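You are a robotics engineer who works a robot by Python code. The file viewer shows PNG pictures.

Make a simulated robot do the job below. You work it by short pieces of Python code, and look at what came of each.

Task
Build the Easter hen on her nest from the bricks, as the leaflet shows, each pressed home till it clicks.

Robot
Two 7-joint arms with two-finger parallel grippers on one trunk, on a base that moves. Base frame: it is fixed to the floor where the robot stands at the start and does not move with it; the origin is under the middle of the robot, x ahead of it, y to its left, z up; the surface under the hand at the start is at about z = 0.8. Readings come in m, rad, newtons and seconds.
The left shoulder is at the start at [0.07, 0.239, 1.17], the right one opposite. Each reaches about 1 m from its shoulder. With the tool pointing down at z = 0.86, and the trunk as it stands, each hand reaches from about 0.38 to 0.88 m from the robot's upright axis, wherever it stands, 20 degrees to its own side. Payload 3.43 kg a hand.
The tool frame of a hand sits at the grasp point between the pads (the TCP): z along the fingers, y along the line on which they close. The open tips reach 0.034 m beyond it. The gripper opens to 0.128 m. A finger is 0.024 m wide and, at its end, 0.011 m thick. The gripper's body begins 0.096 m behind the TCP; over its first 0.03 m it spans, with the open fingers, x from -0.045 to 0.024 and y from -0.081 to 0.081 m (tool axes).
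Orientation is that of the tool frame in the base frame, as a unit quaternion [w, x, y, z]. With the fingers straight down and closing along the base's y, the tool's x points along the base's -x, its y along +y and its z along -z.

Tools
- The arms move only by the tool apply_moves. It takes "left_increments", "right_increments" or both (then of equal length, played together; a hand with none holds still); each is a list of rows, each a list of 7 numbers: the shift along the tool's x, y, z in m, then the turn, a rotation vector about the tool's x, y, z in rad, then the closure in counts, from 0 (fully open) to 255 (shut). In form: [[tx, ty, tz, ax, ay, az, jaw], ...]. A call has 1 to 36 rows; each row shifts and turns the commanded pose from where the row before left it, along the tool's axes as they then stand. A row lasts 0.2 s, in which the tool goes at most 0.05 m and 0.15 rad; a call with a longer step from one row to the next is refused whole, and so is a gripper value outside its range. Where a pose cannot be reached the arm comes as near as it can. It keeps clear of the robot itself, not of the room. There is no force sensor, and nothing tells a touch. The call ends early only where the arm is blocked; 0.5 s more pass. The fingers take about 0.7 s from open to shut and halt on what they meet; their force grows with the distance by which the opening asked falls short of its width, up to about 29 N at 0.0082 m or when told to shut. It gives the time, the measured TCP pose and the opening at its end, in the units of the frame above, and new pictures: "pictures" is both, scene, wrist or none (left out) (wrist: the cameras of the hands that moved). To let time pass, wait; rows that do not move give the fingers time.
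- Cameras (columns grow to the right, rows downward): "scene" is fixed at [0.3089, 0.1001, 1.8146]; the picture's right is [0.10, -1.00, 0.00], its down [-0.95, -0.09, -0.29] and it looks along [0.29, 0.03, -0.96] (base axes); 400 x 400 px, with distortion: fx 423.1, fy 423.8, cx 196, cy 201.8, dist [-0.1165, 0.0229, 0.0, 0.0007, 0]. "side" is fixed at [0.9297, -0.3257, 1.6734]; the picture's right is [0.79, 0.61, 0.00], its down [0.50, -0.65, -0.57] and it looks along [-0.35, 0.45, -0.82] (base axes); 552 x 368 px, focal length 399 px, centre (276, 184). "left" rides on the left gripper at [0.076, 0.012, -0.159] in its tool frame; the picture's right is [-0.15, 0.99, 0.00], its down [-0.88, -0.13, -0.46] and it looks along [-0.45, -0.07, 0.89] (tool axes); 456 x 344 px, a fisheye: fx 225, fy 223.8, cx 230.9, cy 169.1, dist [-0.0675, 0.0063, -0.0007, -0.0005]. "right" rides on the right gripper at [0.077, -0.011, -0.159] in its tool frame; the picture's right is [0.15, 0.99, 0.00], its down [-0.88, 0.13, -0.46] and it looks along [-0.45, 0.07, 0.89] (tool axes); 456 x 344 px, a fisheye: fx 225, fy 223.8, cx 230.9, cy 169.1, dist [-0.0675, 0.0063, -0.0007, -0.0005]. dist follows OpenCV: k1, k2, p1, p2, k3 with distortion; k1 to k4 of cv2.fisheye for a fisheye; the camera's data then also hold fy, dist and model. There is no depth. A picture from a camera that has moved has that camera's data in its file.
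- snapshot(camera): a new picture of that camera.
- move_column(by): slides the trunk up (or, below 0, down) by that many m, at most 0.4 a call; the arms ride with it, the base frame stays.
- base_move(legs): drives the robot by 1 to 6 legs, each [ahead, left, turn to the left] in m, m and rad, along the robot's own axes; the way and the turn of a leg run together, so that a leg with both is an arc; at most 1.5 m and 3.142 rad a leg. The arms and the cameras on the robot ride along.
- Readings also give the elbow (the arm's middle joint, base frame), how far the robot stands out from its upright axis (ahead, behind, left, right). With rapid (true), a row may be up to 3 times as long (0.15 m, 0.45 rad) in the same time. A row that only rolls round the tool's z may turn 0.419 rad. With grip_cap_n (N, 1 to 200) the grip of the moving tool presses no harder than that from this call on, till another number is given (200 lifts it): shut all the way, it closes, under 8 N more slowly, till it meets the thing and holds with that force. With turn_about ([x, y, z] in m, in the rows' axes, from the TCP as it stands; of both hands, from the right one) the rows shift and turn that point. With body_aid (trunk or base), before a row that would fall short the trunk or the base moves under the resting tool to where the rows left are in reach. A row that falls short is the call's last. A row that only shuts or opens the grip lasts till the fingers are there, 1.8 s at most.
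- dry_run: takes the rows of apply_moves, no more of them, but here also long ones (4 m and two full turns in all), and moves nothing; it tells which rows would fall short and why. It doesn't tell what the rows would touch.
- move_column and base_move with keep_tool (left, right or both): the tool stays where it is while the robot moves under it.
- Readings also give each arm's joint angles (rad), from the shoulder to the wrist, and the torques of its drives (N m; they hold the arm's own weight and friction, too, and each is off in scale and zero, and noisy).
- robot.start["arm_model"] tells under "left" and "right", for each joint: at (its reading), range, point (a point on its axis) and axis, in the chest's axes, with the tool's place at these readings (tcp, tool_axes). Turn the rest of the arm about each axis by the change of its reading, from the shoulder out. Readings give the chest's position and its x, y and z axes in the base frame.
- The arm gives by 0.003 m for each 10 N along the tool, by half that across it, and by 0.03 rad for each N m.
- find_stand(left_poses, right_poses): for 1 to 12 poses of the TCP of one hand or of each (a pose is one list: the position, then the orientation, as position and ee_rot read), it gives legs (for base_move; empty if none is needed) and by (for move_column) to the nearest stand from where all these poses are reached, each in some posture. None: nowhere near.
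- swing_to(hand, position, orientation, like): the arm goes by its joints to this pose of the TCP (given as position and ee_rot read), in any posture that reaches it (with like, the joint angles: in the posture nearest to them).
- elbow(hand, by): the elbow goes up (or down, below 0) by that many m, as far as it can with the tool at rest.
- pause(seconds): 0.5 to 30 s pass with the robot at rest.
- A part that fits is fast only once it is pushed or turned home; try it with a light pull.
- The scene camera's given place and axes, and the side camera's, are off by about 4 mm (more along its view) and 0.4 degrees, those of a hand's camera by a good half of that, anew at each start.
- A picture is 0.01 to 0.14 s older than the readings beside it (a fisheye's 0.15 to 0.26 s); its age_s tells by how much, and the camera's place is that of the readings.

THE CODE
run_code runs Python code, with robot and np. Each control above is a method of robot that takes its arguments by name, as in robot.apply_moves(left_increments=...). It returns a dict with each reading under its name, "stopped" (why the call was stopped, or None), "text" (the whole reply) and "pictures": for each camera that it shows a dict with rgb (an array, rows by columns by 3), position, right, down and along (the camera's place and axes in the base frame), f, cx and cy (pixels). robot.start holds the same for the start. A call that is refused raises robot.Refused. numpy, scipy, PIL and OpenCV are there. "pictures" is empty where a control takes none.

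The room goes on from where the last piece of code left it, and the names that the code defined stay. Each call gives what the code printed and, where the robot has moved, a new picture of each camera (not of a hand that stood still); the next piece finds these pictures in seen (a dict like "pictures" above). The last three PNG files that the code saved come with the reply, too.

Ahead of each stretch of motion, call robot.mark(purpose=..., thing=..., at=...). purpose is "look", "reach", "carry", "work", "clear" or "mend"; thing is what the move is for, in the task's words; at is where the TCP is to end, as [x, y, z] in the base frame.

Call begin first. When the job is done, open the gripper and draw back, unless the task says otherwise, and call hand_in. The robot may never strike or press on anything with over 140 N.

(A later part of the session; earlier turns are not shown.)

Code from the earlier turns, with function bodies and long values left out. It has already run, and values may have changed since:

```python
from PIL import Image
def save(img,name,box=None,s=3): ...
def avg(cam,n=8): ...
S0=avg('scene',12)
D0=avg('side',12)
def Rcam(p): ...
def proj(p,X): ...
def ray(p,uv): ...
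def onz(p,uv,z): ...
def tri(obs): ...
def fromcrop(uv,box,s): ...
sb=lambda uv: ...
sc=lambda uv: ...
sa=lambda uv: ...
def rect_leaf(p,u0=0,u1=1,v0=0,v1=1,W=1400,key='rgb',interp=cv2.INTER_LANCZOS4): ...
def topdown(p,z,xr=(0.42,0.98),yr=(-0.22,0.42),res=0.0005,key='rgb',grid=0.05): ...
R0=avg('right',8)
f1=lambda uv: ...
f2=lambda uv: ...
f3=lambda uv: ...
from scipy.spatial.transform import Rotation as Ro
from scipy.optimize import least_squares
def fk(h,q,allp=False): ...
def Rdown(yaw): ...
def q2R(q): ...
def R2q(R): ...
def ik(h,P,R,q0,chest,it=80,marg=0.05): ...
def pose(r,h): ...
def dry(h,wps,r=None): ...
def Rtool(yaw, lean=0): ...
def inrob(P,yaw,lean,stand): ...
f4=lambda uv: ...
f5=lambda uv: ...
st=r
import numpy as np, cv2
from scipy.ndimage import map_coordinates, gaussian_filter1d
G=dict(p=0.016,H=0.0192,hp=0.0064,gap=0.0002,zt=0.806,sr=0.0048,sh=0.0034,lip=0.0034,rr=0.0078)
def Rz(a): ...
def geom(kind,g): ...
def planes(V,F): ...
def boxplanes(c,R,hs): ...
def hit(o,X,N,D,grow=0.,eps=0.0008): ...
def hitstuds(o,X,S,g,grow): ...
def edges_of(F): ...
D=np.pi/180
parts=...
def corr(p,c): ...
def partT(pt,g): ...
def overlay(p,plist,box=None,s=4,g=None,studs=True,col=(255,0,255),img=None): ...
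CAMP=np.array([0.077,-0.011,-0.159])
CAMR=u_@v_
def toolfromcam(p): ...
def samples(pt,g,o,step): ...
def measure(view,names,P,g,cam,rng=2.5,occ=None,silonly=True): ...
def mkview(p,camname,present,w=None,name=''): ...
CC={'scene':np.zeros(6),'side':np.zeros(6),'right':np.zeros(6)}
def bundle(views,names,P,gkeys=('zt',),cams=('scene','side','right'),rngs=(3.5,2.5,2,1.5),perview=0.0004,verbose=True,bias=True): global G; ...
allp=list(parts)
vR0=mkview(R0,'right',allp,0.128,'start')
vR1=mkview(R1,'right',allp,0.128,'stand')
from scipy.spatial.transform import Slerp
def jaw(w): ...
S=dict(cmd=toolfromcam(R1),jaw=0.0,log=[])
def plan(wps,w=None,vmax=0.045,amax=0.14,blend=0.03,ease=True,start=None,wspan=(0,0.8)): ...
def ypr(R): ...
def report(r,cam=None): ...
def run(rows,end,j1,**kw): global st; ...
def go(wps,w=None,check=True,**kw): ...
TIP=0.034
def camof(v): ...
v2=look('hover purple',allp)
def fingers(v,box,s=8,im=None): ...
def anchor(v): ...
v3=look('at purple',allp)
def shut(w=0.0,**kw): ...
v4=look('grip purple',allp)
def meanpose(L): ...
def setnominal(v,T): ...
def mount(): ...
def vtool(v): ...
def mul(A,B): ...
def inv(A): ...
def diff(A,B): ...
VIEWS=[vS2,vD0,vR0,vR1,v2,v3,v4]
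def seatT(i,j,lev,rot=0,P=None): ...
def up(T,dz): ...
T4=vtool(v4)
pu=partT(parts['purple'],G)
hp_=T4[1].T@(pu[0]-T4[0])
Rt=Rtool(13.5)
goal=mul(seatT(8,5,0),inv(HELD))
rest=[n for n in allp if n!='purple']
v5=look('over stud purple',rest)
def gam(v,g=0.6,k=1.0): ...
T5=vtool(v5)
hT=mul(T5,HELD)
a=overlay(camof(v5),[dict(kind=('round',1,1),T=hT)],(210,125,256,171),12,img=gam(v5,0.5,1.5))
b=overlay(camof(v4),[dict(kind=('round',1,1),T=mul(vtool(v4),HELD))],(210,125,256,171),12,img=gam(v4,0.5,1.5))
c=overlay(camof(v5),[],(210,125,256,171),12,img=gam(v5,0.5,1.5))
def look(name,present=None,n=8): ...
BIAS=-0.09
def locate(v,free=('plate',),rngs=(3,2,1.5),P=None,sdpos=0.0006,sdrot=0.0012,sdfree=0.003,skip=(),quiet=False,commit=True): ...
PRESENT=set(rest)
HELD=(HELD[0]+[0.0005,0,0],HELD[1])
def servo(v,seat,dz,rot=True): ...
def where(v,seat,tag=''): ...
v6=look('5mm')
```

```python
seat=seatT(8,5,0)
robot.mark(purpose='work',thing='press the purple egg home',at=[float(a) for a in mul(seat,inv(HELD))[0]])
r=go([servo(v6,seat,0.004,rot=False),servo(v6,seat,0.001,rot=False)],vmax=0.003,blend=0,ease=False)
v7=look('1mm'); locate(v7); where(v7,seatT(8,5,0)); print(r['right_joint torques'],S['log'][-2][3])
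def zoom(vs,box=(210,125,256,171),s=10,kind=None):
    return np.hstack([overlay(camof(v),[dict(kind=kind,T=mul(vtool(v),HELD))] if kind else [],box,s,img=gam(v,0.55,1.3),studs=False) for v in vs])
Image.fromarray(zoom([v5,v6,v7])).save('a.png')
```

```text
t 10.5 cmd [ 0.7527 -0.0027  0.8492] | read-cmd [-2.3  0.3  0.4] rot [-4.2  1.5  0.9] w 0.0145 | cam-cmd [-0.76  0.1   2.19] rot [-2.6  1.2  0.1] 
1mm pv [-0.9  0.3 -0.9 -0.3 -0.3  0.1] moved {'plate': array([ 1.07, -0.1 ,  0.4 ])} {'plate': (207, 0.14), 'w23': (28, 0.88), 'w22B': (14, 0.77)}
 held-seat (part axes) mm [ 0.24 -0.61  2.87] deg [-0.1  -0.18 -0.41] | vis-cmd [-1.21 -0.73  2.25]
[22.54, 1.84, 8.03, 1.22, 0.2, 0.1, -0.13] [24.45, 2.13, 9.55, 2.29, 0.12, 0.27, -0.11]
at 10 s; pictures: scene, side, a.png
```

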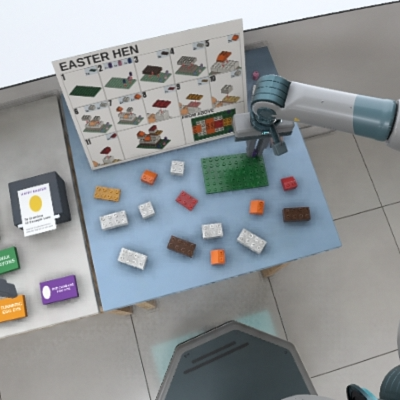

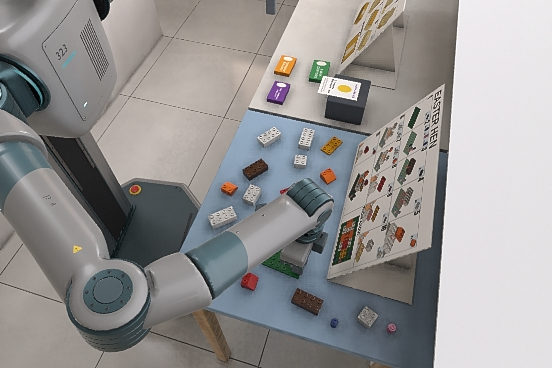

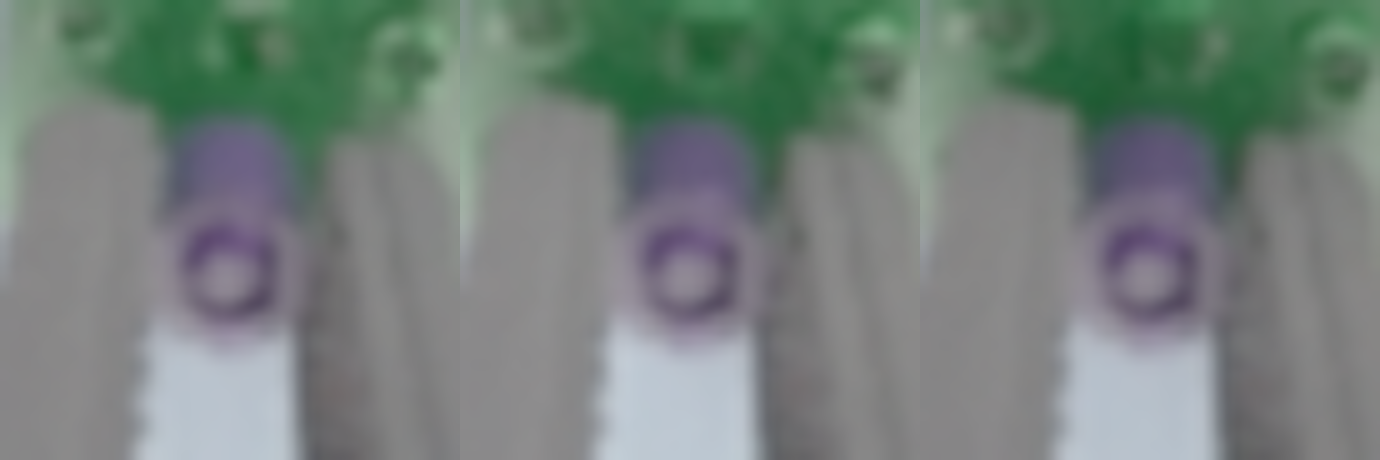

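```python
def push(dz,n=1,dxy=(0,0)):
    c=S['cmd']; return go([(c[0]+[dxy[0],dxy[1],dz],c[1])],vmax=max(np.linalg.norm([*dxy,dz])/n,1e-5)*1.001,blend=0,ease=False,check=False)
def force(r,r0):
    q=r['right_joint angles']; p,R,pts,axs=fk('right',q,True); J=np.cross(axs,p-pts)
    dt=np.array(r['right_joint torques'])-np.array(r0); cR=np.array(r['chest axes']).T
    return np.round(-cR@np.linalg.lstsq(J,dt,rcond=None)[0],1)
tq0=S['log'][-2][3]
print(force(st,tq0))
r=push(-0.004,2)
v8=look('press'); locate(v8); where(v8,seatT(8,5,0)); print(force(r,tq0))
Image.fromarray(zoom([v6,v7,v8])).save('a.png')
```

```text
[-2.  -1.1  4.9]
t 11.0 cmd [ 0.7527 -0.0027  0.8452] | read-cmd [-2.1  0.   3.3] rot [-2.  -0.2  0.9] w 0.0145 | cam-cmd [-0.4   0.63  4.47] rot [-1.4 -0.9 -0.9] 
press pv [-0.9  0.1 -0.7 -0.2 -0.4 -0.3] moved {'plate': array([0.22, 0.16, 0.04])} {'plate': (209, 0.13), 'w23': (28, 0.93), 'w22B': (11, 0.71)}
 held-seat (part axes) mm [ 0.26 -0.64  1.11] deg [ 0.02 -0.13 -0.46] | vis-cmd [-1.06 -0.62  4.5 ]
[-0.6 -1.2  5.3]
at 11 s; pictures: scene, side, a.png
```

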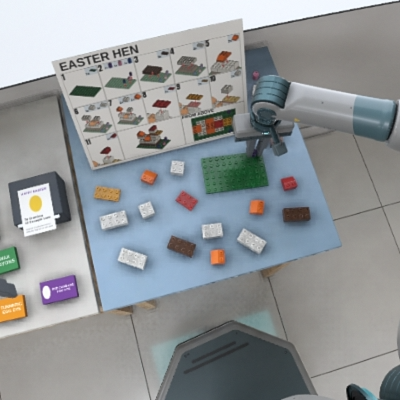

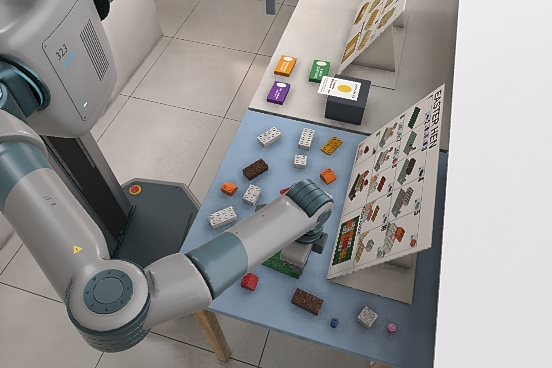

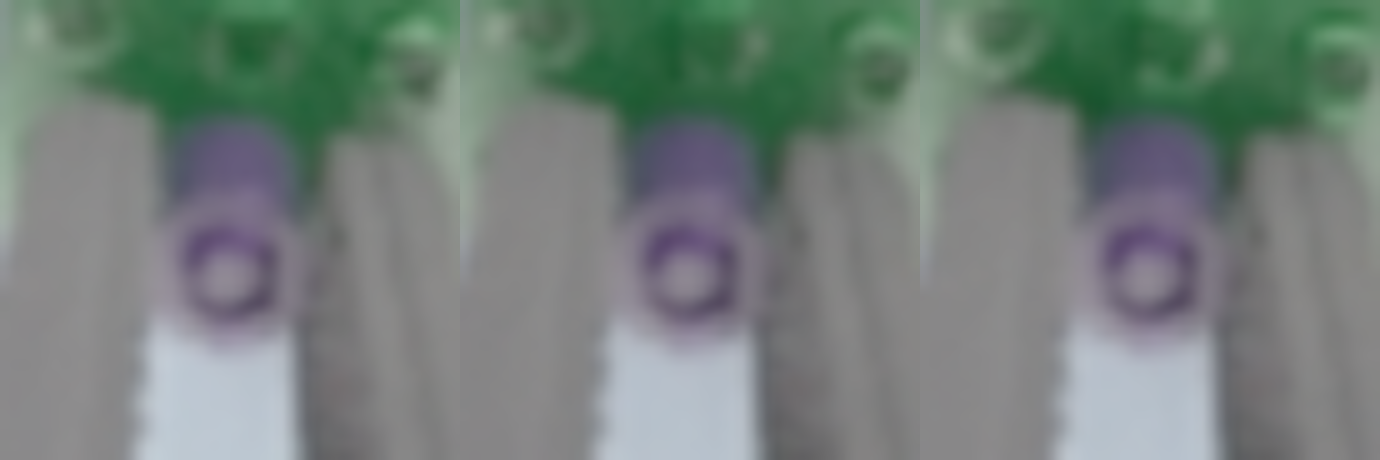

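```python
r=push(-0.005,2)
v9=look('press'); locate(v9); where(v9,seatT(8,5,0)); print(force(r,tq0), r['right_joint torques'], r['chest position'], r['chest axes'])
Image.fromarray(zoom([v7,v8,v9])).save('a.png')
```

```text
t 11.7 cmd [ 0.7527 -0.0027  0.8402] | read-cmd [-2.1  0.   8.3] rot [-2.  -0.2  0.9] w 0.0145 | cam-cmd [-0.41  0.64  9.42] rot [-1.2 -1.4 -1.2] 
press pv [-0.8 -0.2 -0.2 -0.2 -0.8 -0.1] moved {'plate': array([-0.  ,  0.02, -0.  ])} {'plate': (210, 0.12), 'w23': (27, 0.97), 'w22B': (11, 0.84)}
 held-seat (part axes) mm [ 0.28 -0.61  0.54] deg [ 0.04 -0.14 -0.48] | vis-cmd [-1.05 -0.61  8.93]
[-0.9 -1.8 16.4] [15.39, 1.62, 4.5, 2.12, -0.01, -0.56, -0.14] [0.051, -0.073, 1.17] [[0.8693, 0.4943, -0.0019], [-0.4943, 0.8693, -0.0008], [0.0013, 0.0017, 1.0]]
at 12 s; pictures: scene, side, a.png
```

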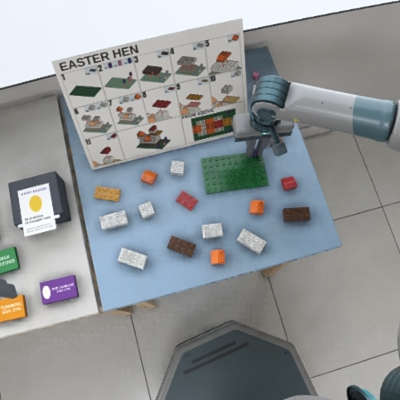

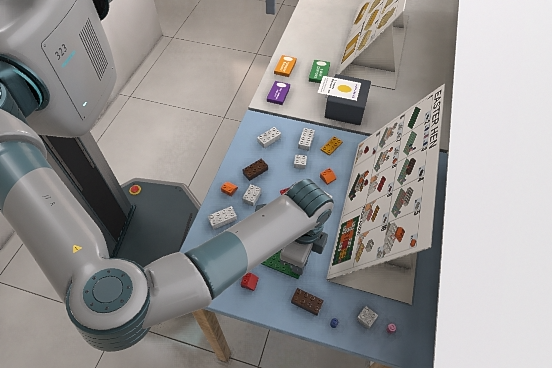

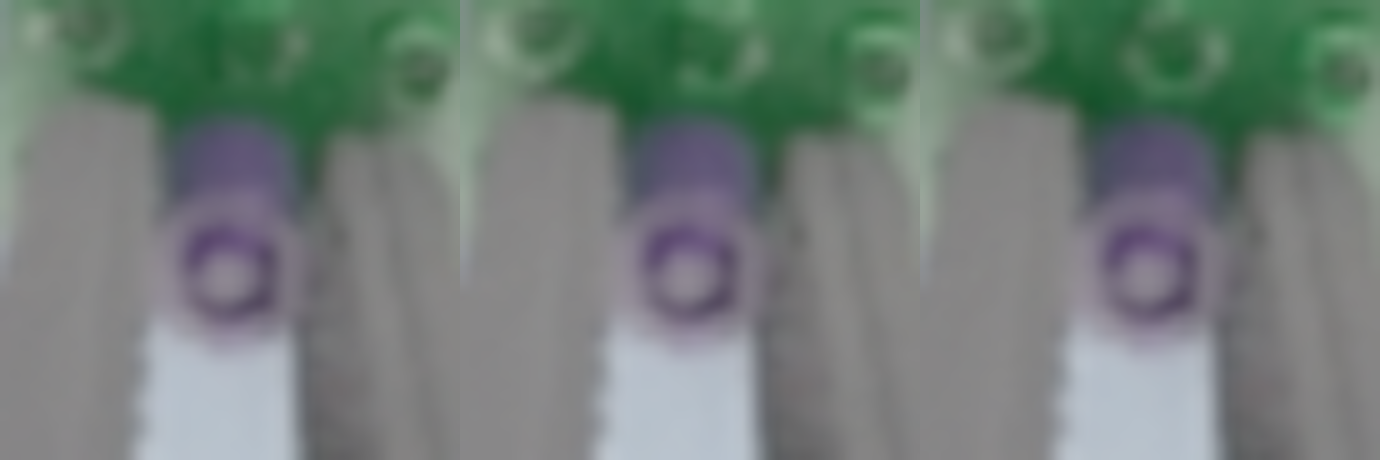

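```python
r=push(-0.004,2)
v10=look('press'); locate(v10); where(v10,seatT(8,5,0)); print(force(r,tq0), r['right_joint torques'])
Image.fromarray(zoom([v8,v9,v10])).save('a.png')
```

```text
t 12.3 cmd [ 0.7527 -0.0027  0.8362] | read-cmd [-2.1  0.1 12.2] rot [-4.  -0.5  0.9] w 0.0145 | cam-cmd [-0.33  0.79 13.43] rot [-2.  -1.8 -1.5] 
press pv [-0.8 -0.1 -0.3 -0.3 -0.4  0. ] moved {'plate': array([0.02, 0.06, 0.  ])} {'plate': (209, 0.12), 'w23': (28, 0.92), 'w22B': (9, 0.73)}
 held-seat (part axes) mm [ 0.24 -0.6   0.62] deg [ 0.04 -0.2  -0.49] | vis-cmd [-1.04 -0.46 13.01]
[-3.2 -6.7 24. ] [12.84, -1.06, 2.56, 1.45, -0.17, -1.16, -0.12]
at 12 s; pictures: scene, side, a.png
```

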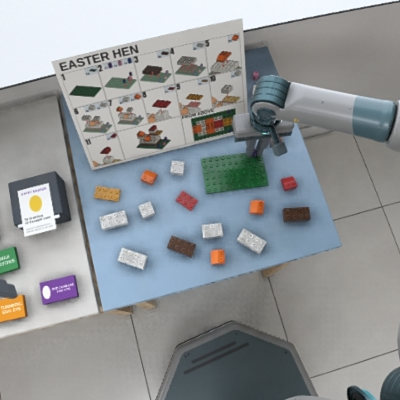

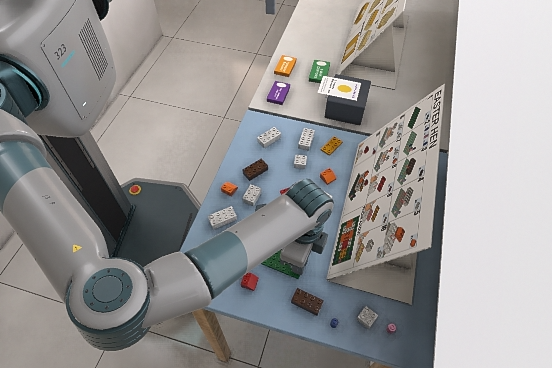

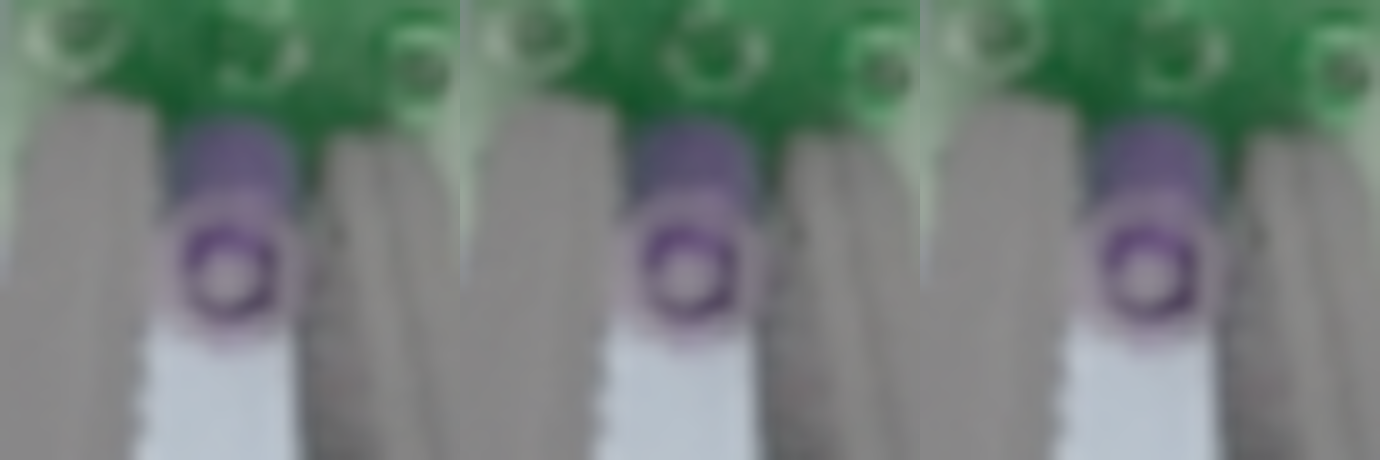

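```python
robot.mark(purpose='work',thing='light pull on the purple egg',at=[float(a) for a in S['cmd'][0]+[0,0,0.0155]])
r=push(0.0155,3)
v11=look('pull')
def split(v,seat):
    """height of the held part: over the table's other parts, and over the model itself"""
    model=[n for n in parts if n=='plate' or 'on' in parts[n]]; out=[]
    pv=v['pv'].copy()
    locate(v,free=(),skip=model,quiet=True,commit=False); out.append(seat[1].T@(mul(vtool(v),HELD)[0]-seat[0])); pvt=v['pv'].copy()
    locate(v,free=(),skip=[n for n in parts if n not in model],quiet=True,commit=False,sdpos=0.01,sdrot=0.03); out.append(seat[1].T@(mul(vtool(v),HELD)[0]-seat[0]))
    v['pv']=pvt; print(v['name'],'vs table',np.round(out[0]*1000,2),'vs model',np.round(out[1]*1000,2))
seat=seatT(8,5,0)
for v in (v7,v8,v9,v10,v11): split(v,seat)
print(force(r,tq0))
Image.fromarray(np.vstack([zoom([v10,v11],(140,20,380,200),3),np.hstack([np.clip(128+3*(v11['f32']-v10['f32']),0,255).astype(np.uint8)[20:200,140:380].repeat(3,0).repeat(3,1)]*2)])).save('a.png')
```

```text
t 13.5 cmd [ 0.7527 -0.0027  0.8517] | read-cmd [-2.6  0.6  1.1] rot [-4.  -0.5  0.9] w 0.0145 | cam-cmd [-0.47 -0.66  1.43] rot [-3.1 -0.9  1.5] 
1mm vs table [ 0.44 -0.94  2.7 ] vs model [ 0.27 -0.52  3.07]
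press vs table [ 0.34 -0.68  0.95] vs model [ 0.27 -0.57  1.42]
press vs table [ 0.34 -0.65  0.36] vs model [ 0.31 -0.57  0.8 ]
press vs table [ 0.24 -0.61  0.45] vs model [ 0.3  -0.58  0.54]
pull vs table [ 0.52 -0.64  3.37] vs model [ 0.3  -0.56  0.69]
[-0.8 -0.3 -1.4]
at 14 s; pictures: scene, right, side, a.png
```

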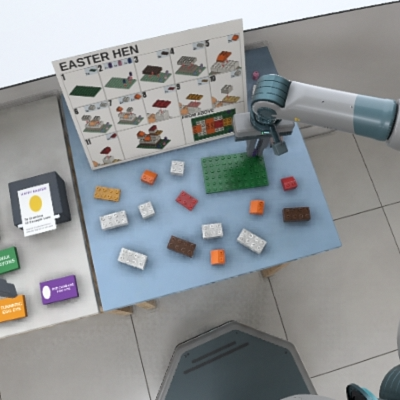

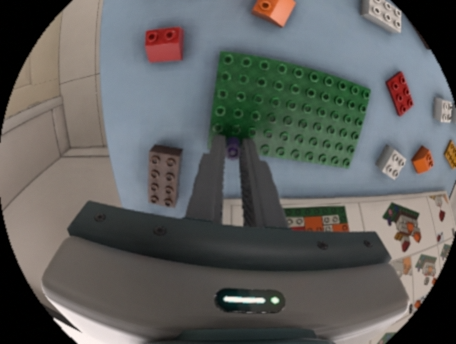

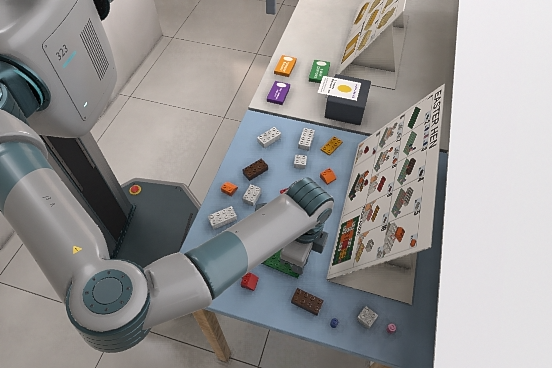

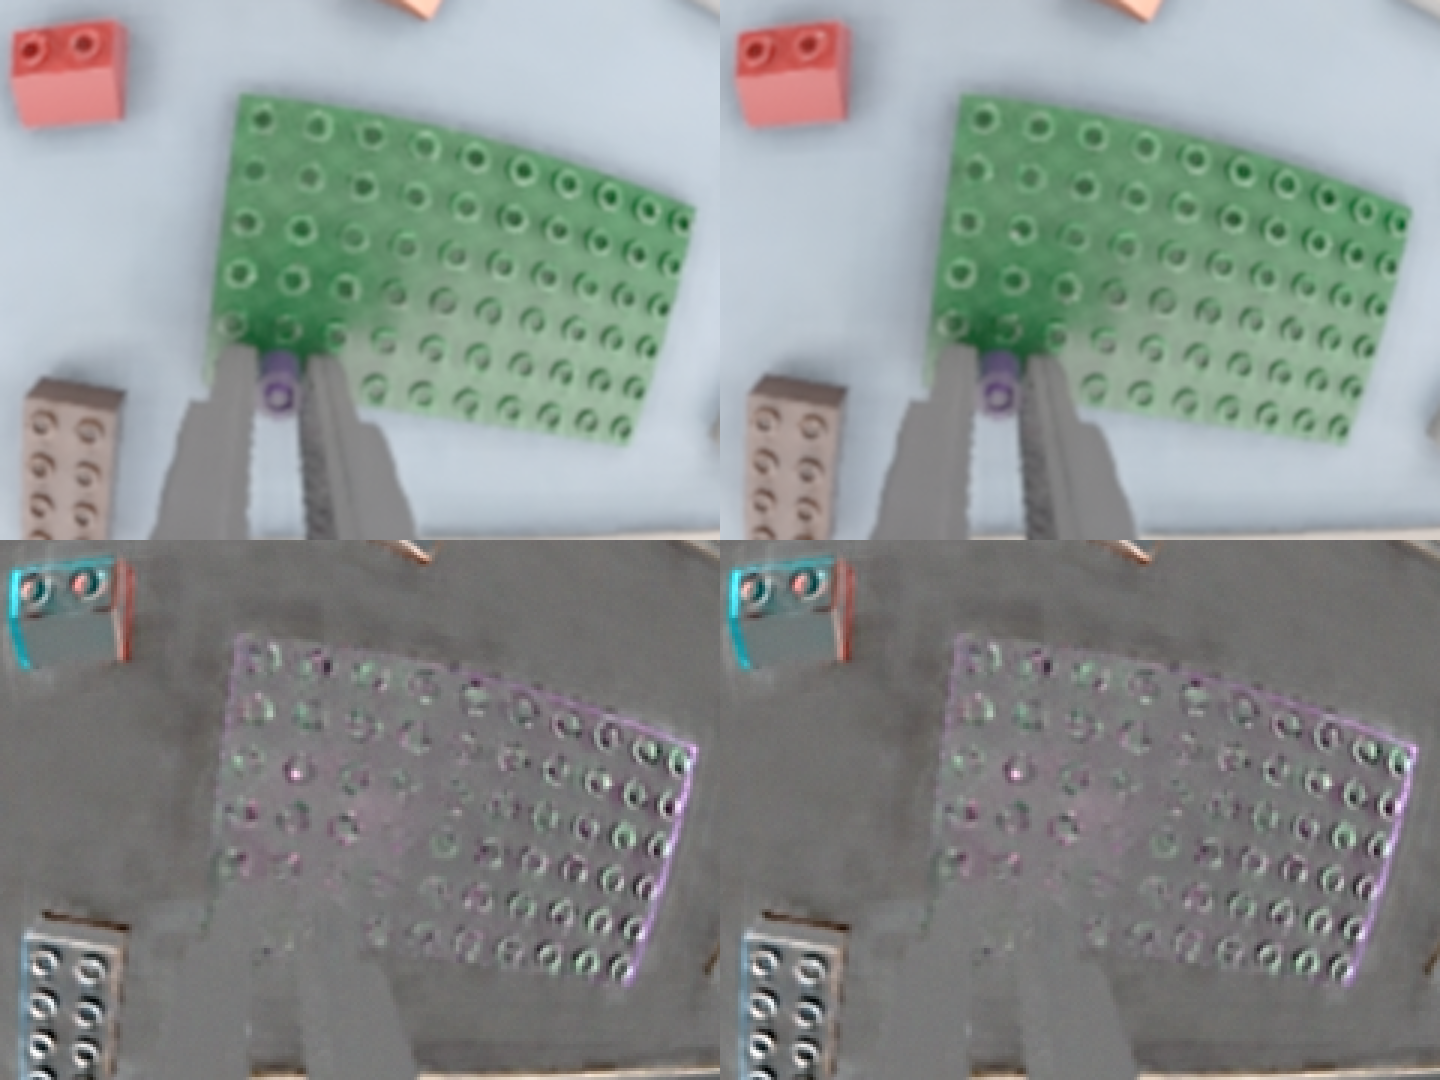

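```python
cS=corr(S0,CC['scene']); cD=corr(D0,CC['side'])
LBL=tri([(cS,sb((132,519))),(cD,sc((835,298)))])[0]; LBR=tri([(cS,sb((755,367))),(cD,sc((708,836)))])[0]; LTL=tri([(cS,sa((60,258))),(cD,sc((1178,56)))])[0]; LTR=tri([(cS,sa((1011,43))),(cD,sc((1124,708)))])[0]
LKR=onz(cD,sc((1047,937)),G['zt'])[0]; LKL=LKR+LBL-LBR; print(LBL,LBR,LTL,LTR,LKR)
from scipy.spatial import ConvexHull
eq=ConvexHull(np.array([LBL,LBR,LTL,LTR,LKR,LKL,LBL-[0,0,.02],LBR-[0,0,.02]])).equations; LEAF=(eq[:,:3],-eq[:,3])
wc=onz(cS,sb((830,27)),G['zt'])[0]; wn=np.array([0.9356,0.353,0]); print(wc,wn@wc)
def grid(x,y,z,st_=0.012):
    a=[np.linspace(*r,max(2,int((r[1]-r[0])/st_)+2)) for r in (x,y,z)]; return np.stack(np.meshgrid(*a),-1).reshape(-1,3)
BODY=np.r_[grid((-.026,.026),(-.081,.081),(-.16,-.096)),grid((-.046,-.02),(-.02,.02),(-.14,-.1)),grid((.03,.1),(-.032,.01),(-.195,-.145)),grid((-.04,.04),(-.04,.04),(-.2,-.16)),grid((-.052,.052),(-.052,.052),(-.285,-.2),0.02)]
def fingerpts(w):
    f=np.r_[grid((-.012,.012),(w/2,w/2+.011),(.0,.034),0.003),grid((-.012,.012),(w/2,w/2+.018),(-.096,.008),0.006)]
    return np.r_[f,f*[1,-1,1]]
def clearance(poses,rows,ignore=(),held=None,start=None):
    best={}; P0=start or S['cmd']; j0=S['jaw']; bod={}
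    for n,pt in parts.items():
        if n in ignore or n not in PRESENT: continue
        V,F,St=geom(pt['kind'],G); t,R=partT(pt,G); V=V.copy(); V[V[:,2]>V[:,2].max()-1e-6,2]+=G['sh']; bod[n]=planes(V@R.T+t,F)
    for k,(T,row) in enumerate(zip(poses,rows)):
        sl=Slerp([0,1],Ro.from_matrix(np.array([P0[1],T[1]])))
        for f in (0.33,0.67,1):
            p=P0[0]*(1-f)+T[0]*f; R=sl(f).as_matrix(); w=max(0.128*(1-(j0*(1-f)+row[6]*f)/255),held[2] if held else 0)
            Fp=fingerpts(w)
            if held:
                V=geom(held[1],G)[0]; hb=grid((V[:,0].min(),V[:,0].max()),(V[:,1].min(),V[:,1].max()),(0,0.0001),0.005); Fp=np.r_[Fp,hb@held[0][1].T+held[0][0]]
            Fp=Fp@R.T+p; X=np.r_[Fp,BODY@R.T+p]
            d={'leaflet':(X@LEAF[0].T-LEAF[1]).max(1).min(),'wall':wn@wc-(X@wn).max(),'table':X[:,2].min()-G['zt']}
            for n,(N,Dd) in bod.items(): d[n]=(Fp@N.T-Dd).max(1).min()
            for n,e in d.items():
                if n not in best or e<best[n][0]: best[n]=(e,k)
        P0=T; j0=row[6]
    return {n:(round(e*1000,1),k) for n,(e,k) in best.items() if e<0.015 or n in('leaflet','wall') and e<0.06}
parts['purple']['on']=(8,5,0); parts['purple']['T']=seatT(8,5,0); PRESENT.add('purple')
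def graspT(n,yaw,lean=0,tipz=0.007,shift=0.0):
    """TCP pose: tip centre tipz over the part's bottom; shift moves the hand towards its camera's side"""
    t,R=partT(parts[n],G); Rt=Rtool(yaw,lean); return t+[0,0,tipz]+Rdown(yaw)[:,0]*shift-Rt[:,2]*TIP,Rt
s0=up(S['cmd'],-0.003); Sj=S['jaw']; S['jaw']=jaw(0.028)
for yaw,lean in [(-105,22),(-110,25),(-114,22)]:
    g=graspT('pink',yaw,lean,0.005+0.012*np.sin(lean*D),0.003)
    rows,end,j1,ps=plan([up(s0,0.05),((0.82,-0.10,0.92),Rtool(-60,10)),((0.93,-0.05,0.905),g[1]),up(g,0.04),g],0.028,start=s0)
    print(yaw,lean,len(rows),clearance(ps,rows,start=s0),robot.dry_run(right_increments=rows)['text'])
S['jaw']=Sj
```

```text
[0.66675619 0.40223179 0.80751968] [0.81515963 0.01324961 0.80593775] [0.80602819 0.45643867 1.06695804] [0.9565033  0.06579614 1.06530309] [0.99585496 0.08250502 0.80059139]
[ 1.09268966 -0.02586837  0.80059139] 1.0131889111220105
-105 22 20 {'leaflet': (np.float64(25.5), 18), 'wall': (np.float64(38.0), 18), 'table': (np.float64(5.0), 19), 'plate': (np.float64(13.0), 0), 'w22C': (np.float64(6.5), 19), 'purple': (np.float64(6.2), 0), 'pink': (np.float64(6.3), 19)} every row is in reach
-110 25 21 {'leaflet': (np.float64(32.9), 19), 'wall': (np.float64(48.2), 19), 'table': (np.float64(5.0), 20), 'plate': (np.float64(12.9), 0), 'w22C': (np.float64(5.7), 20), 'purple': (np.float64(6.2), 0), 'pink': (np.float64(6.2), 20)} every row is in reach
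-114 22 21 {'leaflet': (np.float64(24.6), 19), 'wall': (np.float64(48.7), 19), 'table': (np.float64(5.0), 20), 'plate': (np.float64(13.0), 0), 'w22C': (np.float64(5.8), 20), 'purple': (np.float64(6.2), 0), 'pink': (np.float64(6.2), 20)} every row is in reach
at 14 s; pictures: scene, side
```

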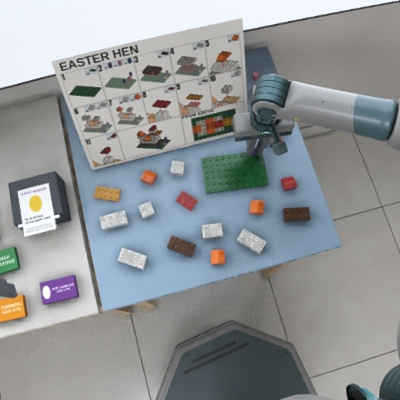

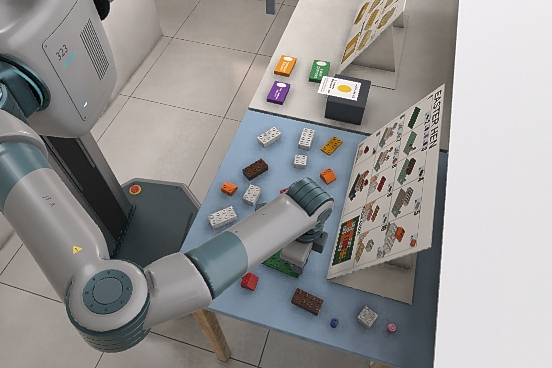

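```python
def release(dz,w):
    c=S['cmd']; e=(c[0]+[0,0,dz],c[1]); d=c[1].T@[0,0,dz]
    rows=[[*map(float,d),0,0,0,S['jaw']],[0,0,0,0,0,0,jaw(w)]] if dz else [[0,0,0,0,0,0,jaw(w)]]
    return run(rows,e,jaw(w))
robot.mark(purpose='clear',thing='purple egg (round brick)',at=[float(a) for a in S['cmd'][0]+[0,0,0.045]])
r=release(-0.0035,0.028)
v12=look('released purple'); locate(v12)
g=graspT('pink',-110,25,0.005+0.012*np.sin(25*D),0.003)
robot.mark(purpose='reach',thing='pink egg (round brick)',at=[float(a) for a in g[0]])
s0=S['cmd']
r=go([up(s0,0.05),((0.82,-0.10,0.92),Rtool(-60,10)),((0.93,-0.05,0.905),g[1]),up(g,0.045),up(g,0.025)],0.028)
v13=look('hover pink'); locate(v13,free=('pink','w22C','blue'))
print(diff(vtool(v13),S['cmd']))
Image.fromarray(overlay(camof(v13),parts.values(),(100,40,400,260),4,studs=False)).save('a.png')
```

```text
t 14.2 cmd [ 0.7527 -0.0027  0.8482] | read-cmd [-0.1 -0.3  1.1] rot [5.7 2.7 0.9] w 0.0284 | cam-cmd [-0.97 -0.77  2.18] rot [3.7 2.5 0.4] 
released purple pv [-0.6 -0.2 -0.4 -0.1 -0.1 -0.2] moved {'plate': array([ 0.17,  0.06, -0.32])} {'plate': (199, 0.12), 'w23': (29, 0.81), 'w22B': (14, 0.73)}
t 19.5 cmd [ 0.98   -0.0064  0.8665] | read-cmd [-2.1  0.7  1.2] rot [ 3.  -4.8  0.1] w 0.0284 | cam-cmd [-2.6   0.43  0.99] rot [ 3.5 -3.  -0. ] 
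hover pink pv [ 0.9 -1.1  0.4  1.2  1.   1.2] moved {'pink': array([-0.73,  0.81, -0.  ]), 'w22C': array([-1.06,  1.39,  0.04]), 'blue': array([0., 0., 0.])} {'w22A': (24, 0.54), 'w22C': (14, 0.1), 'pink': (24, 0.26)}
(array([-0.99,  1.58,  0.7 ]), array([ 4.2, -5.2, -1. ]))
at 19 s; pictures: scene, right, side, a.png
```

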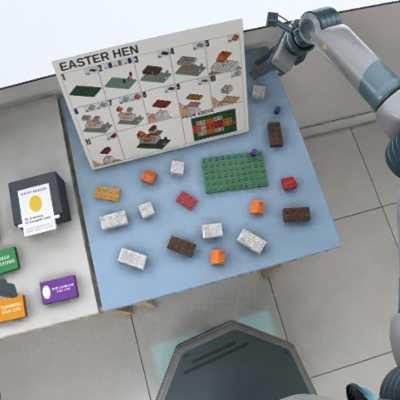

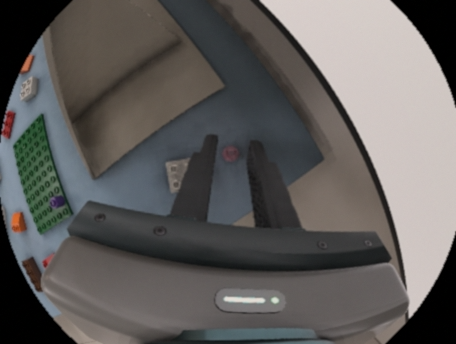

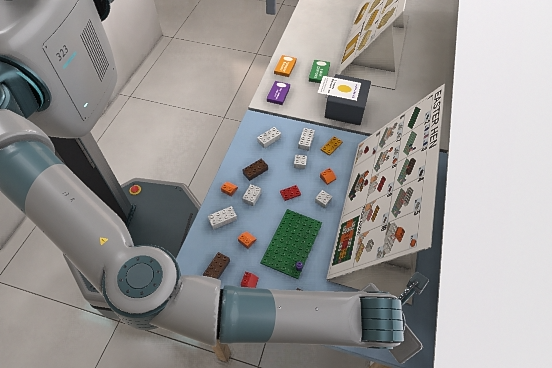

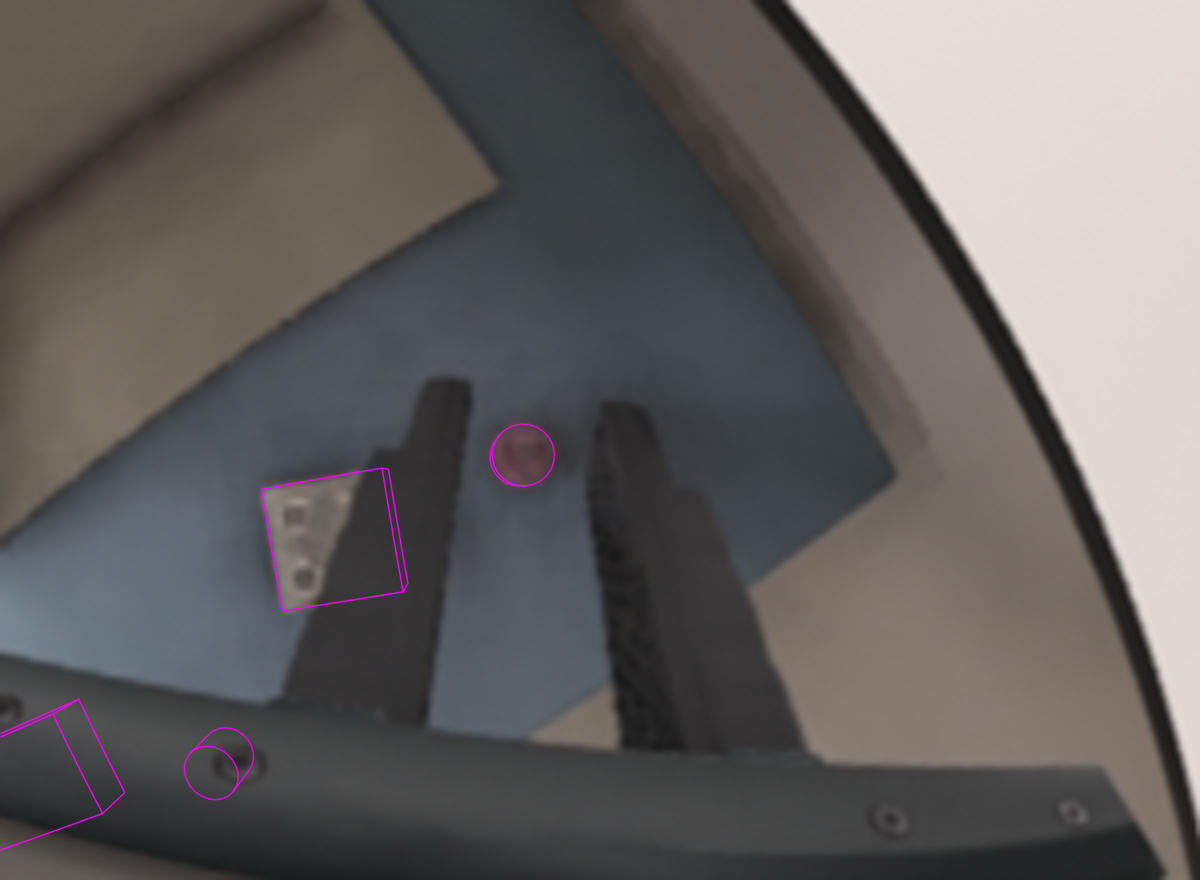

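```python
MAP={n:{k:p[k] for k in ('kind','x','y','yaw')} for n,p in parts.items() if n!='plate'}
MAP['plate0']=dict(kind=('plate',10,6),x=0.6972,y=0.0402,yaw=-76.5*D)
MAP['plate1']={k:parts['plate'][k] for k in ('kind','x','y','yaw')}
def formap(v,pl):
    u=dict(v); u['present']=set(pl if n=='plate' else n for n in v['present'] if n=='plate' or 'on' not in parts[n] or v.get('early')); return u
for v in VIEWS: v['early']=True
S3=avg('scene',6); D3=avg('side',6)
vS3=mkview(S3,'scene',PRESENT); vS3['skip']={'pink','w22C'}
MV=[formap(v,'plate0') for v in VIEWS]+[formap(v,'plate1') for v in (v12,v13,vS3)]
M=bundle(MV,list(MAP),MAP,gkeys=('zt',),rngs=(2,1.5),perview=0.0006)
for n in parts:
    if 'on' not in parts[n]: parts[n].update(MAP['plate1' if n=='plate' else n])
parts['purple']['T']=seatT(8,5,0)
locate(v13,free=('pink',))
g=graspT('pink',-110,25,0.005+0.012*np.sin(25*D),0.003); print(diff(vtool(v13),g))
```

```text
fit [(836, 0.17), (964, 0.12), (648, 0.2), (708, 0.18), (414, 0.2), (347, 0.21), (353, 0.21), (634, 0.18), (594, 0.2), (138, 0.13), (826, 0.16)] bias {'scene': np.float64(-0.04831405953389832), 'side': np.float64(-0.0740278712416281), 'right': np.float64(-0.09794035426242141)}
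{'zt': (np.float64(799.65), np.float64(2.44))}
scene [-0.22  2.73 -0.03 -3.13 -0.7  -6.36] +- [2.3  2.23 2.51 2.04 2.12 1.69]
side [-2.23 -2.9  -0.69 -2.82  2.44 -4.75] +- [2.07 1.92 2.06 1.47 2.09 1.67]
right [-0.5  -1.36 -0.11 -2.07  1.84  0.04] +- [0.6  0.83 2.39 1.28 1.02 1.56]
 pv start [-0.31 -0.12 -0.36 -0.09 -0.16  0.01]
 pv stand [-0.18  0.31 -0.01 -0.46 -0.69 -0.46]
 pv hover purple [ 0.42 -0.08  0.57  0.24  0.23 -0.35]
 pv at purple [-0.48 -0.29 -0.46  0.12  0.17  0.72]
 pv grip purple [ 0.59 -0.05  0.36 -0.12  0.45  0.82]
 pv over stud purple [ 0.18  0.35  0.15 -0.2   0.38 -0.84]
 pv released purple [-0.39 -0.13 -0.27 -0.09 -0.01 -0.41]
 pv hover pink [ 0.15 -0.07  0.02  0.44 -0.22  0.51]
hover pink pv [ 0.2 -0.1 -0.1  0.4 -0.1  0.5] moved {'pink': array([ 0.4 , -0.05, -0.  ])} {'pink': (24, 0.27)}
(array([-1.55, -0.34, 27.15]), array([ 3.7, -3.9, -0.4]))
at 19 s; pictures: none, as the robot has not moved
```

```python
def toward(v,goal): return mul(v['cmd'],mul(inv(vtool(v)),goal))
def descend_grip(v,goal,vmax=0.02,w=0.0):
    t=toward(v,goal); d=t[0]-S['cmd'][0]
    wps=[(t[0]-[0,0,d[2]*0.5],t[1]),t]
    rows,end,j1,ps=plan(wps,None,vmax=vmax,blend=0,ease=False)
    rows+= [[0,0,0,0,0,0,S['jaw']],[0,0,0,0,0,0,jaw(w)]]
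    return run(rows,end,jaw(w))
r=descend_grip(v13,g)
v14=look('grip pink'); locate(v14,free=(),skip=('pink',))
T=vtool(v14); pk=partT(parts['pink'],G); print(diff(T,g), T[1].T@(pk[0]-T[0]))
Image.fromarray(np.hstack([overlay(camof(v14),[parts['pink']],(205,120,260,175),12,img=gam(v14,0.55,1.8)),overlay(camof(v14),[],(205,120,260,175),12,img=gam(v14,0.55,1.8))])).save('a.png')
```

```text
t 20.8 cmd [ 0.9814 -0.0062  0.8393] | read-cmd [-1.2 -0.9  0.6] rot [-3.9  6.5 -0.3] w 0.0147 | cam-cmd [-1.29 -2.83  0.42] rot [-2.6  3.4 -2. ] 
grip pink pv [-0.8 -0.3  0.1  0.4 -0.4  0.2] moved {} {}
(array([-0.03, -2.1 , -0.86]), array([-6.5,  9.1, -1. ])) [-0.00442779 -0.00045381  0.04196206]
at 21 s; pictures: scene, right, side, a.png
```

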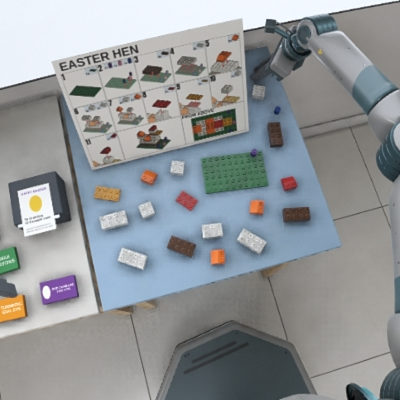

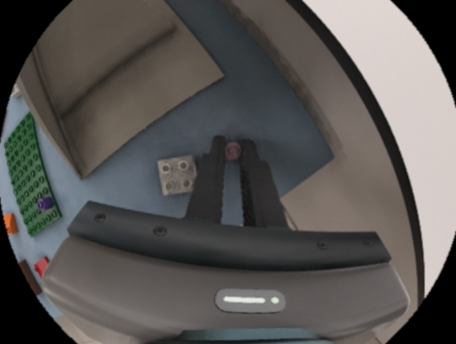

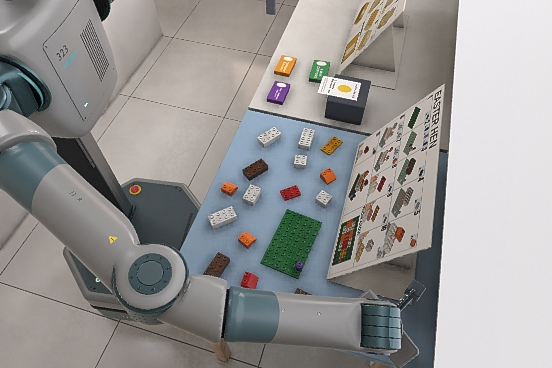

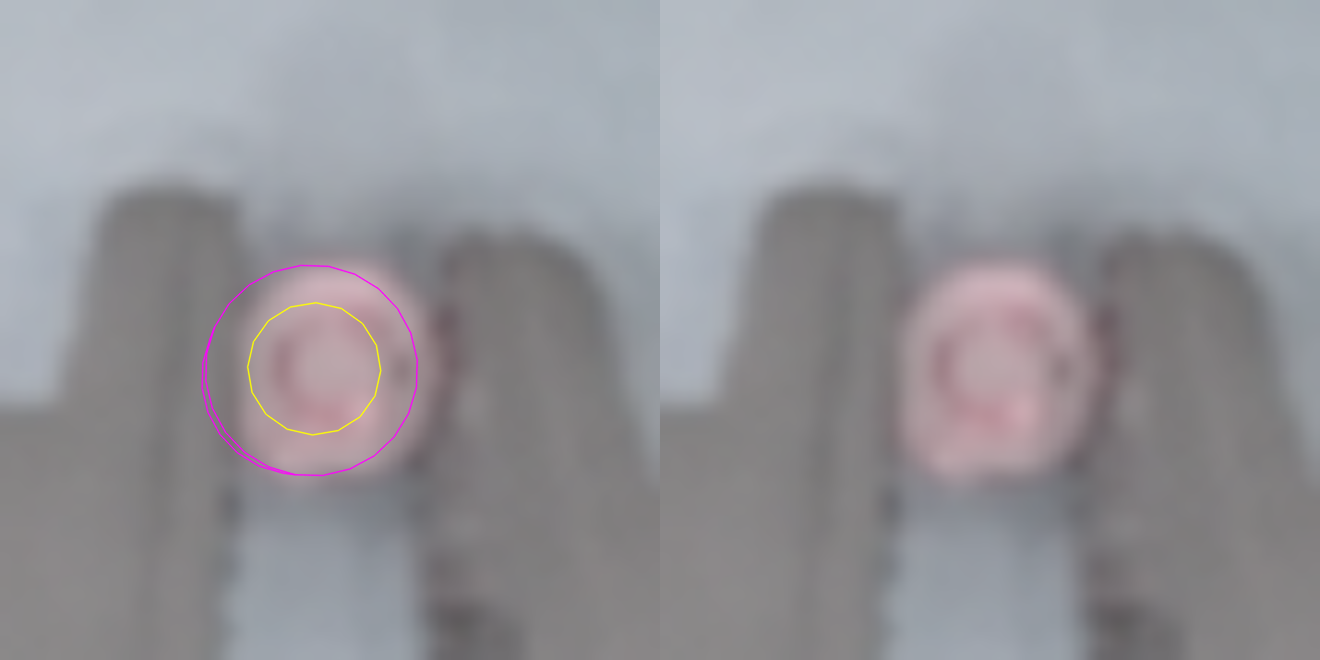

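```python
def edgeobs(view,q,nq,rng=2.0):
    ds=np.arange(-rng-2,rng+2.01,0.2); tt=np.array([-0.7,0,0.7]); tq=np.array([nq[1],-nq[0]])
    pts=q+ds[:,None,None]*nq+tt[None,:,None]*tq
    pr=np.stack([map_coordinates(view['spl'][k],[pts[...,1],pts[...,0]],order=3,prefilter=False,mode='nearest').mean(1) for k in range(3)],1)
    mag=np.linalg.norm(gaussian_filter1d(pr,2.0,axis=0,order=1)/0.2,axis=1); s=mag.copy(); s[np.abs(ds)>rng]=0
    pk=np.r_[False,(mag[1:-1]>mag[:-2])&(mag[1:-1]>=mag[2:]),False]; s[~pk]=0; j=s.argmax()
    if s[j]<8: return None
    return q+nq*(ds[j]+0.1*(mag[j-1]-mag[j+1])/(mag[j-1]-2*mag[j]+mag[j+1]))
def toolcam(c):
    p=dict(R0); p['position']=CAMP.copy(); p['right'],p['down'],p['along']=CAMR; return corr(p,c)
def fpt(kind,sg,s,w,f):
    hx,dy,tz=f
    if kind==0: return np.array([-hx,sg*(w/2+dy),s]),np.array([0,0,1.])
    if kind==1: return np.array([s,sg*(w/2+dy),tz]),np.array([1.,0,0])
    return np.array([hx,sg*(w/2+s),tz]),np.array([0,1.,0])
FO=[]; F0=np.array([0.0115,0,0.034]); pc=toolcam(np.array([-1.45,-0.02,-0.35,-2.27,1.42,0.24])*1e-3)
for v in (vR0,vR1,v2,v3,v13):
    for sg in (-1,1):
        for kind,ss in ((0,np.linspace(-0.035,0.026,14)),(1,np.linspace(-0.007,0.007,6)),(2,np.linspace(0.003,0.007,3))):
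            for s in ss:
                X,Tn=fpt(kind,sg,s,v['w'],F0); q=proj(pc,X)[0]; t=proj(pc,X+Tn*1e-3)[0]-q; t/=np.linalg.norm(t); nq=np.array([-t[1],t[0]])
                o=edgeobs(v,q,nq)
                if o is not None: FO.append((kind,sg,s,v['w'],o,nq))
def fingerres(c,f):
    X=np.array([fpt(*o[:4],f)[0] for o in FO]); r=((proj(toolcam(c),X)-np.array([o[4] for o in FO]))*np.array([o[5] for o in FO])).sum(1); return r
cb=CC['right'].copy()
def ff(x):
    r=fingerres(x[:6],x[6:])/0.3
    return np.r_[np.sign(r)*np.sqrt(np.log1p(r*r))*0.5,(x[:3]-cb[:3])/[0.001,0.001,0.0024],(x[3:6]-cb[3:])/0.0013,(x[6:]-F0)/[0.0005,0.0005,0.0007]]
s=least_squares(ff,np.r_[cb,F0],x_scale=1e-3); print(len(FO),np.round(s.x*1000,2),np.round(np.sqrt(np.diag(np.linalg.inv(s.jac.T@s.jac)))*1000,2),np.median(np.abs(fingerres(s.x[:6],s.x[6:]))))
CF=s.x[:6].copy()
```

```text
221 [-2.12 -0.36  2.11 -2.56  2.26 -0.48 11.48  0.37 34.07] [0.23 0.39 0.77 1.25 1.14 1.03 0.12 0.09 0.65] 0.1684440939913146
at 21 s; pictures: none, as the robot has not moved
```

```python
CC['right']=CF.copy()
MV.append(formap(v14,'plate1')); MV[-1]['skip']={'pink'}
M=bundle(MV,list(MAP),MAP,gkeys=('zt',),cams=('scene','side'),rngs=(3,2,1.5),perview=0.0007)
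for n in parts:
    if 'on' not in parts[n]: parts[n].update(MAP['plate1' if n=='plate' else n])
parts['purple']['T']=seatT(8,5,0)
v14['pv']=MV[-1]['pv']; T=vtool(v14)
def fitheld(v,kind,H0,dof=(0,1),rngs=(2.5,1.5),grow=0.0012,prior=(0.002,0.002,0.002,0.02,0.02,0.02),quiet=False,silonly=True):
    """fit the held part's pose in the tool frame; dof in the part's own axes (x,y,z,rx,ry,rz)"""
    T=vtool(v); cam=camof(v); x=np.zeros(6); dof=list(dof); u=dict(v); u['tool']=T; u['grow']=grow; u['present']={'held'}
    def mk(x): return H0[0]+H0[1]@x[:3],H0[1]@Ro.from_rotvec(x[3:]).as_matrix()
    V=geom(kind,G)[0]
    for rng in rngs:
        m=measure(u,['held'],{'held':dict(kind=kind,T=mul(T,mk(x)))},G,cam,rng,silonly=silonly); A=np.array([e[1:] for e in m])
        def fun(y,det=False):
            z=x.copy(); z[dof]=y; t,R=mul(T,mk(z)); W=V@R.T+t; X=W[A[:,0].astype(int)]*(1-A[:,2:3])+W[A[:,1].astype(int)]*A[:,2:3]
            r=((proj(cam,X)-A[:,3:5])*A[:,5:7]).sum(1)+BIAS
            if det: return r
            r=r*A[:,7]/0.3; return np.r_[np.sign(r)*np.sqrt(np.log1p(r*r))*0.7,y/np.array(prior)[dof]]
        s=least_squares(fun,x[dof],x_scale=1e-3); x[dof]=s.x
    if not quiet: print('held fit',len(A),'res %.2f'%np.median(np.abs(fun(s.x,True))),'shift mm',np.round(x[:3]*1000,2),'deg',np.round(x[3:]/D,2),'in tool',np.round(mk(x)[0]*1000,2))
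    v['heldobs']=A
    return mk(x)
H0=mul(inv(T),(partT(parts['pink'],G)[0],Rdown(-110)@np.diag([-1,1,-1.]))); print(H0[0])
HELD=fitheld(v14,('round',1,1),H0,grow=0.0003)
Image.fromarray(fingers(v14,(205,120,260,175),12,overlay(camof(v14),[dict(kind=('round',1,1),T=mul(T,HELD))],(205,120,260,175),12,img=gam(v14,0.55,1.8)))).save('a.png')
```

```text
fit [(837, 0.17), (964, 0.12), (644, 0.21), (713, 0.18), (391, 0.2), (331, 0.21), (346, 0.2), (639, 0.19), (588, 0.19), (136, 0.16), (826, 0.16), (82, 0.14)] bias {'scene': np.float64(-0.06876100275966765), 'side': np.float64(-0.1000525264868457), 'right': np.float64(-0.1343051076216713)}
{'zt': (np.float64(798.62), np.float64(0.34))}
scene [ 0.45  0.83  3.33 -3.83 -0.07 -7.06] +- [2.22 2.12 0.93 1.99 2.08 0.71]
side [-2.3   0.26  1.54 -1.99  3.06 -5.68] +- [1.93 1.48 0.76 1.43 1.87 1.06]
 pv start [-0.08 -0.29 -0.09  0.17  0.08  0.19]
 pv stand [-0.4  -0.35 -0.04  0.83 -1.2  -0.54]
 pv hover purple [ 0.47 -0.26  0.56  0.52  0.3  -0.48]
 pv at purple [-0.45 -0.45 -0.64  0.38  0.19  0.61]
 pv grip purple [ 0.66 -0.24  0.2   0.08  0.39  0.82]
 pv over stud purple [ 0.29 -0.18 -0.35  0.42  0.56 -0.95]
 pv released purple [-0.32 -0.7  -0.77  0.41  0.25 -0.43]
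 pv hover pink [ 1.68 -0.66 -0.24  1.14  0.51  1.24]
 pv grip pink [ 0.65 -0.75  0.09  0.88  0.18  0.57]
[-0.00603612 -0.00151643  0.04242919]
held fit 15 res 0.16 shift mm [0.11 1.21 0.  ] deg [0. 0. 0.] in tool [-6.13 -0.3  42.38]
at 21 s; pictures: a.png
```

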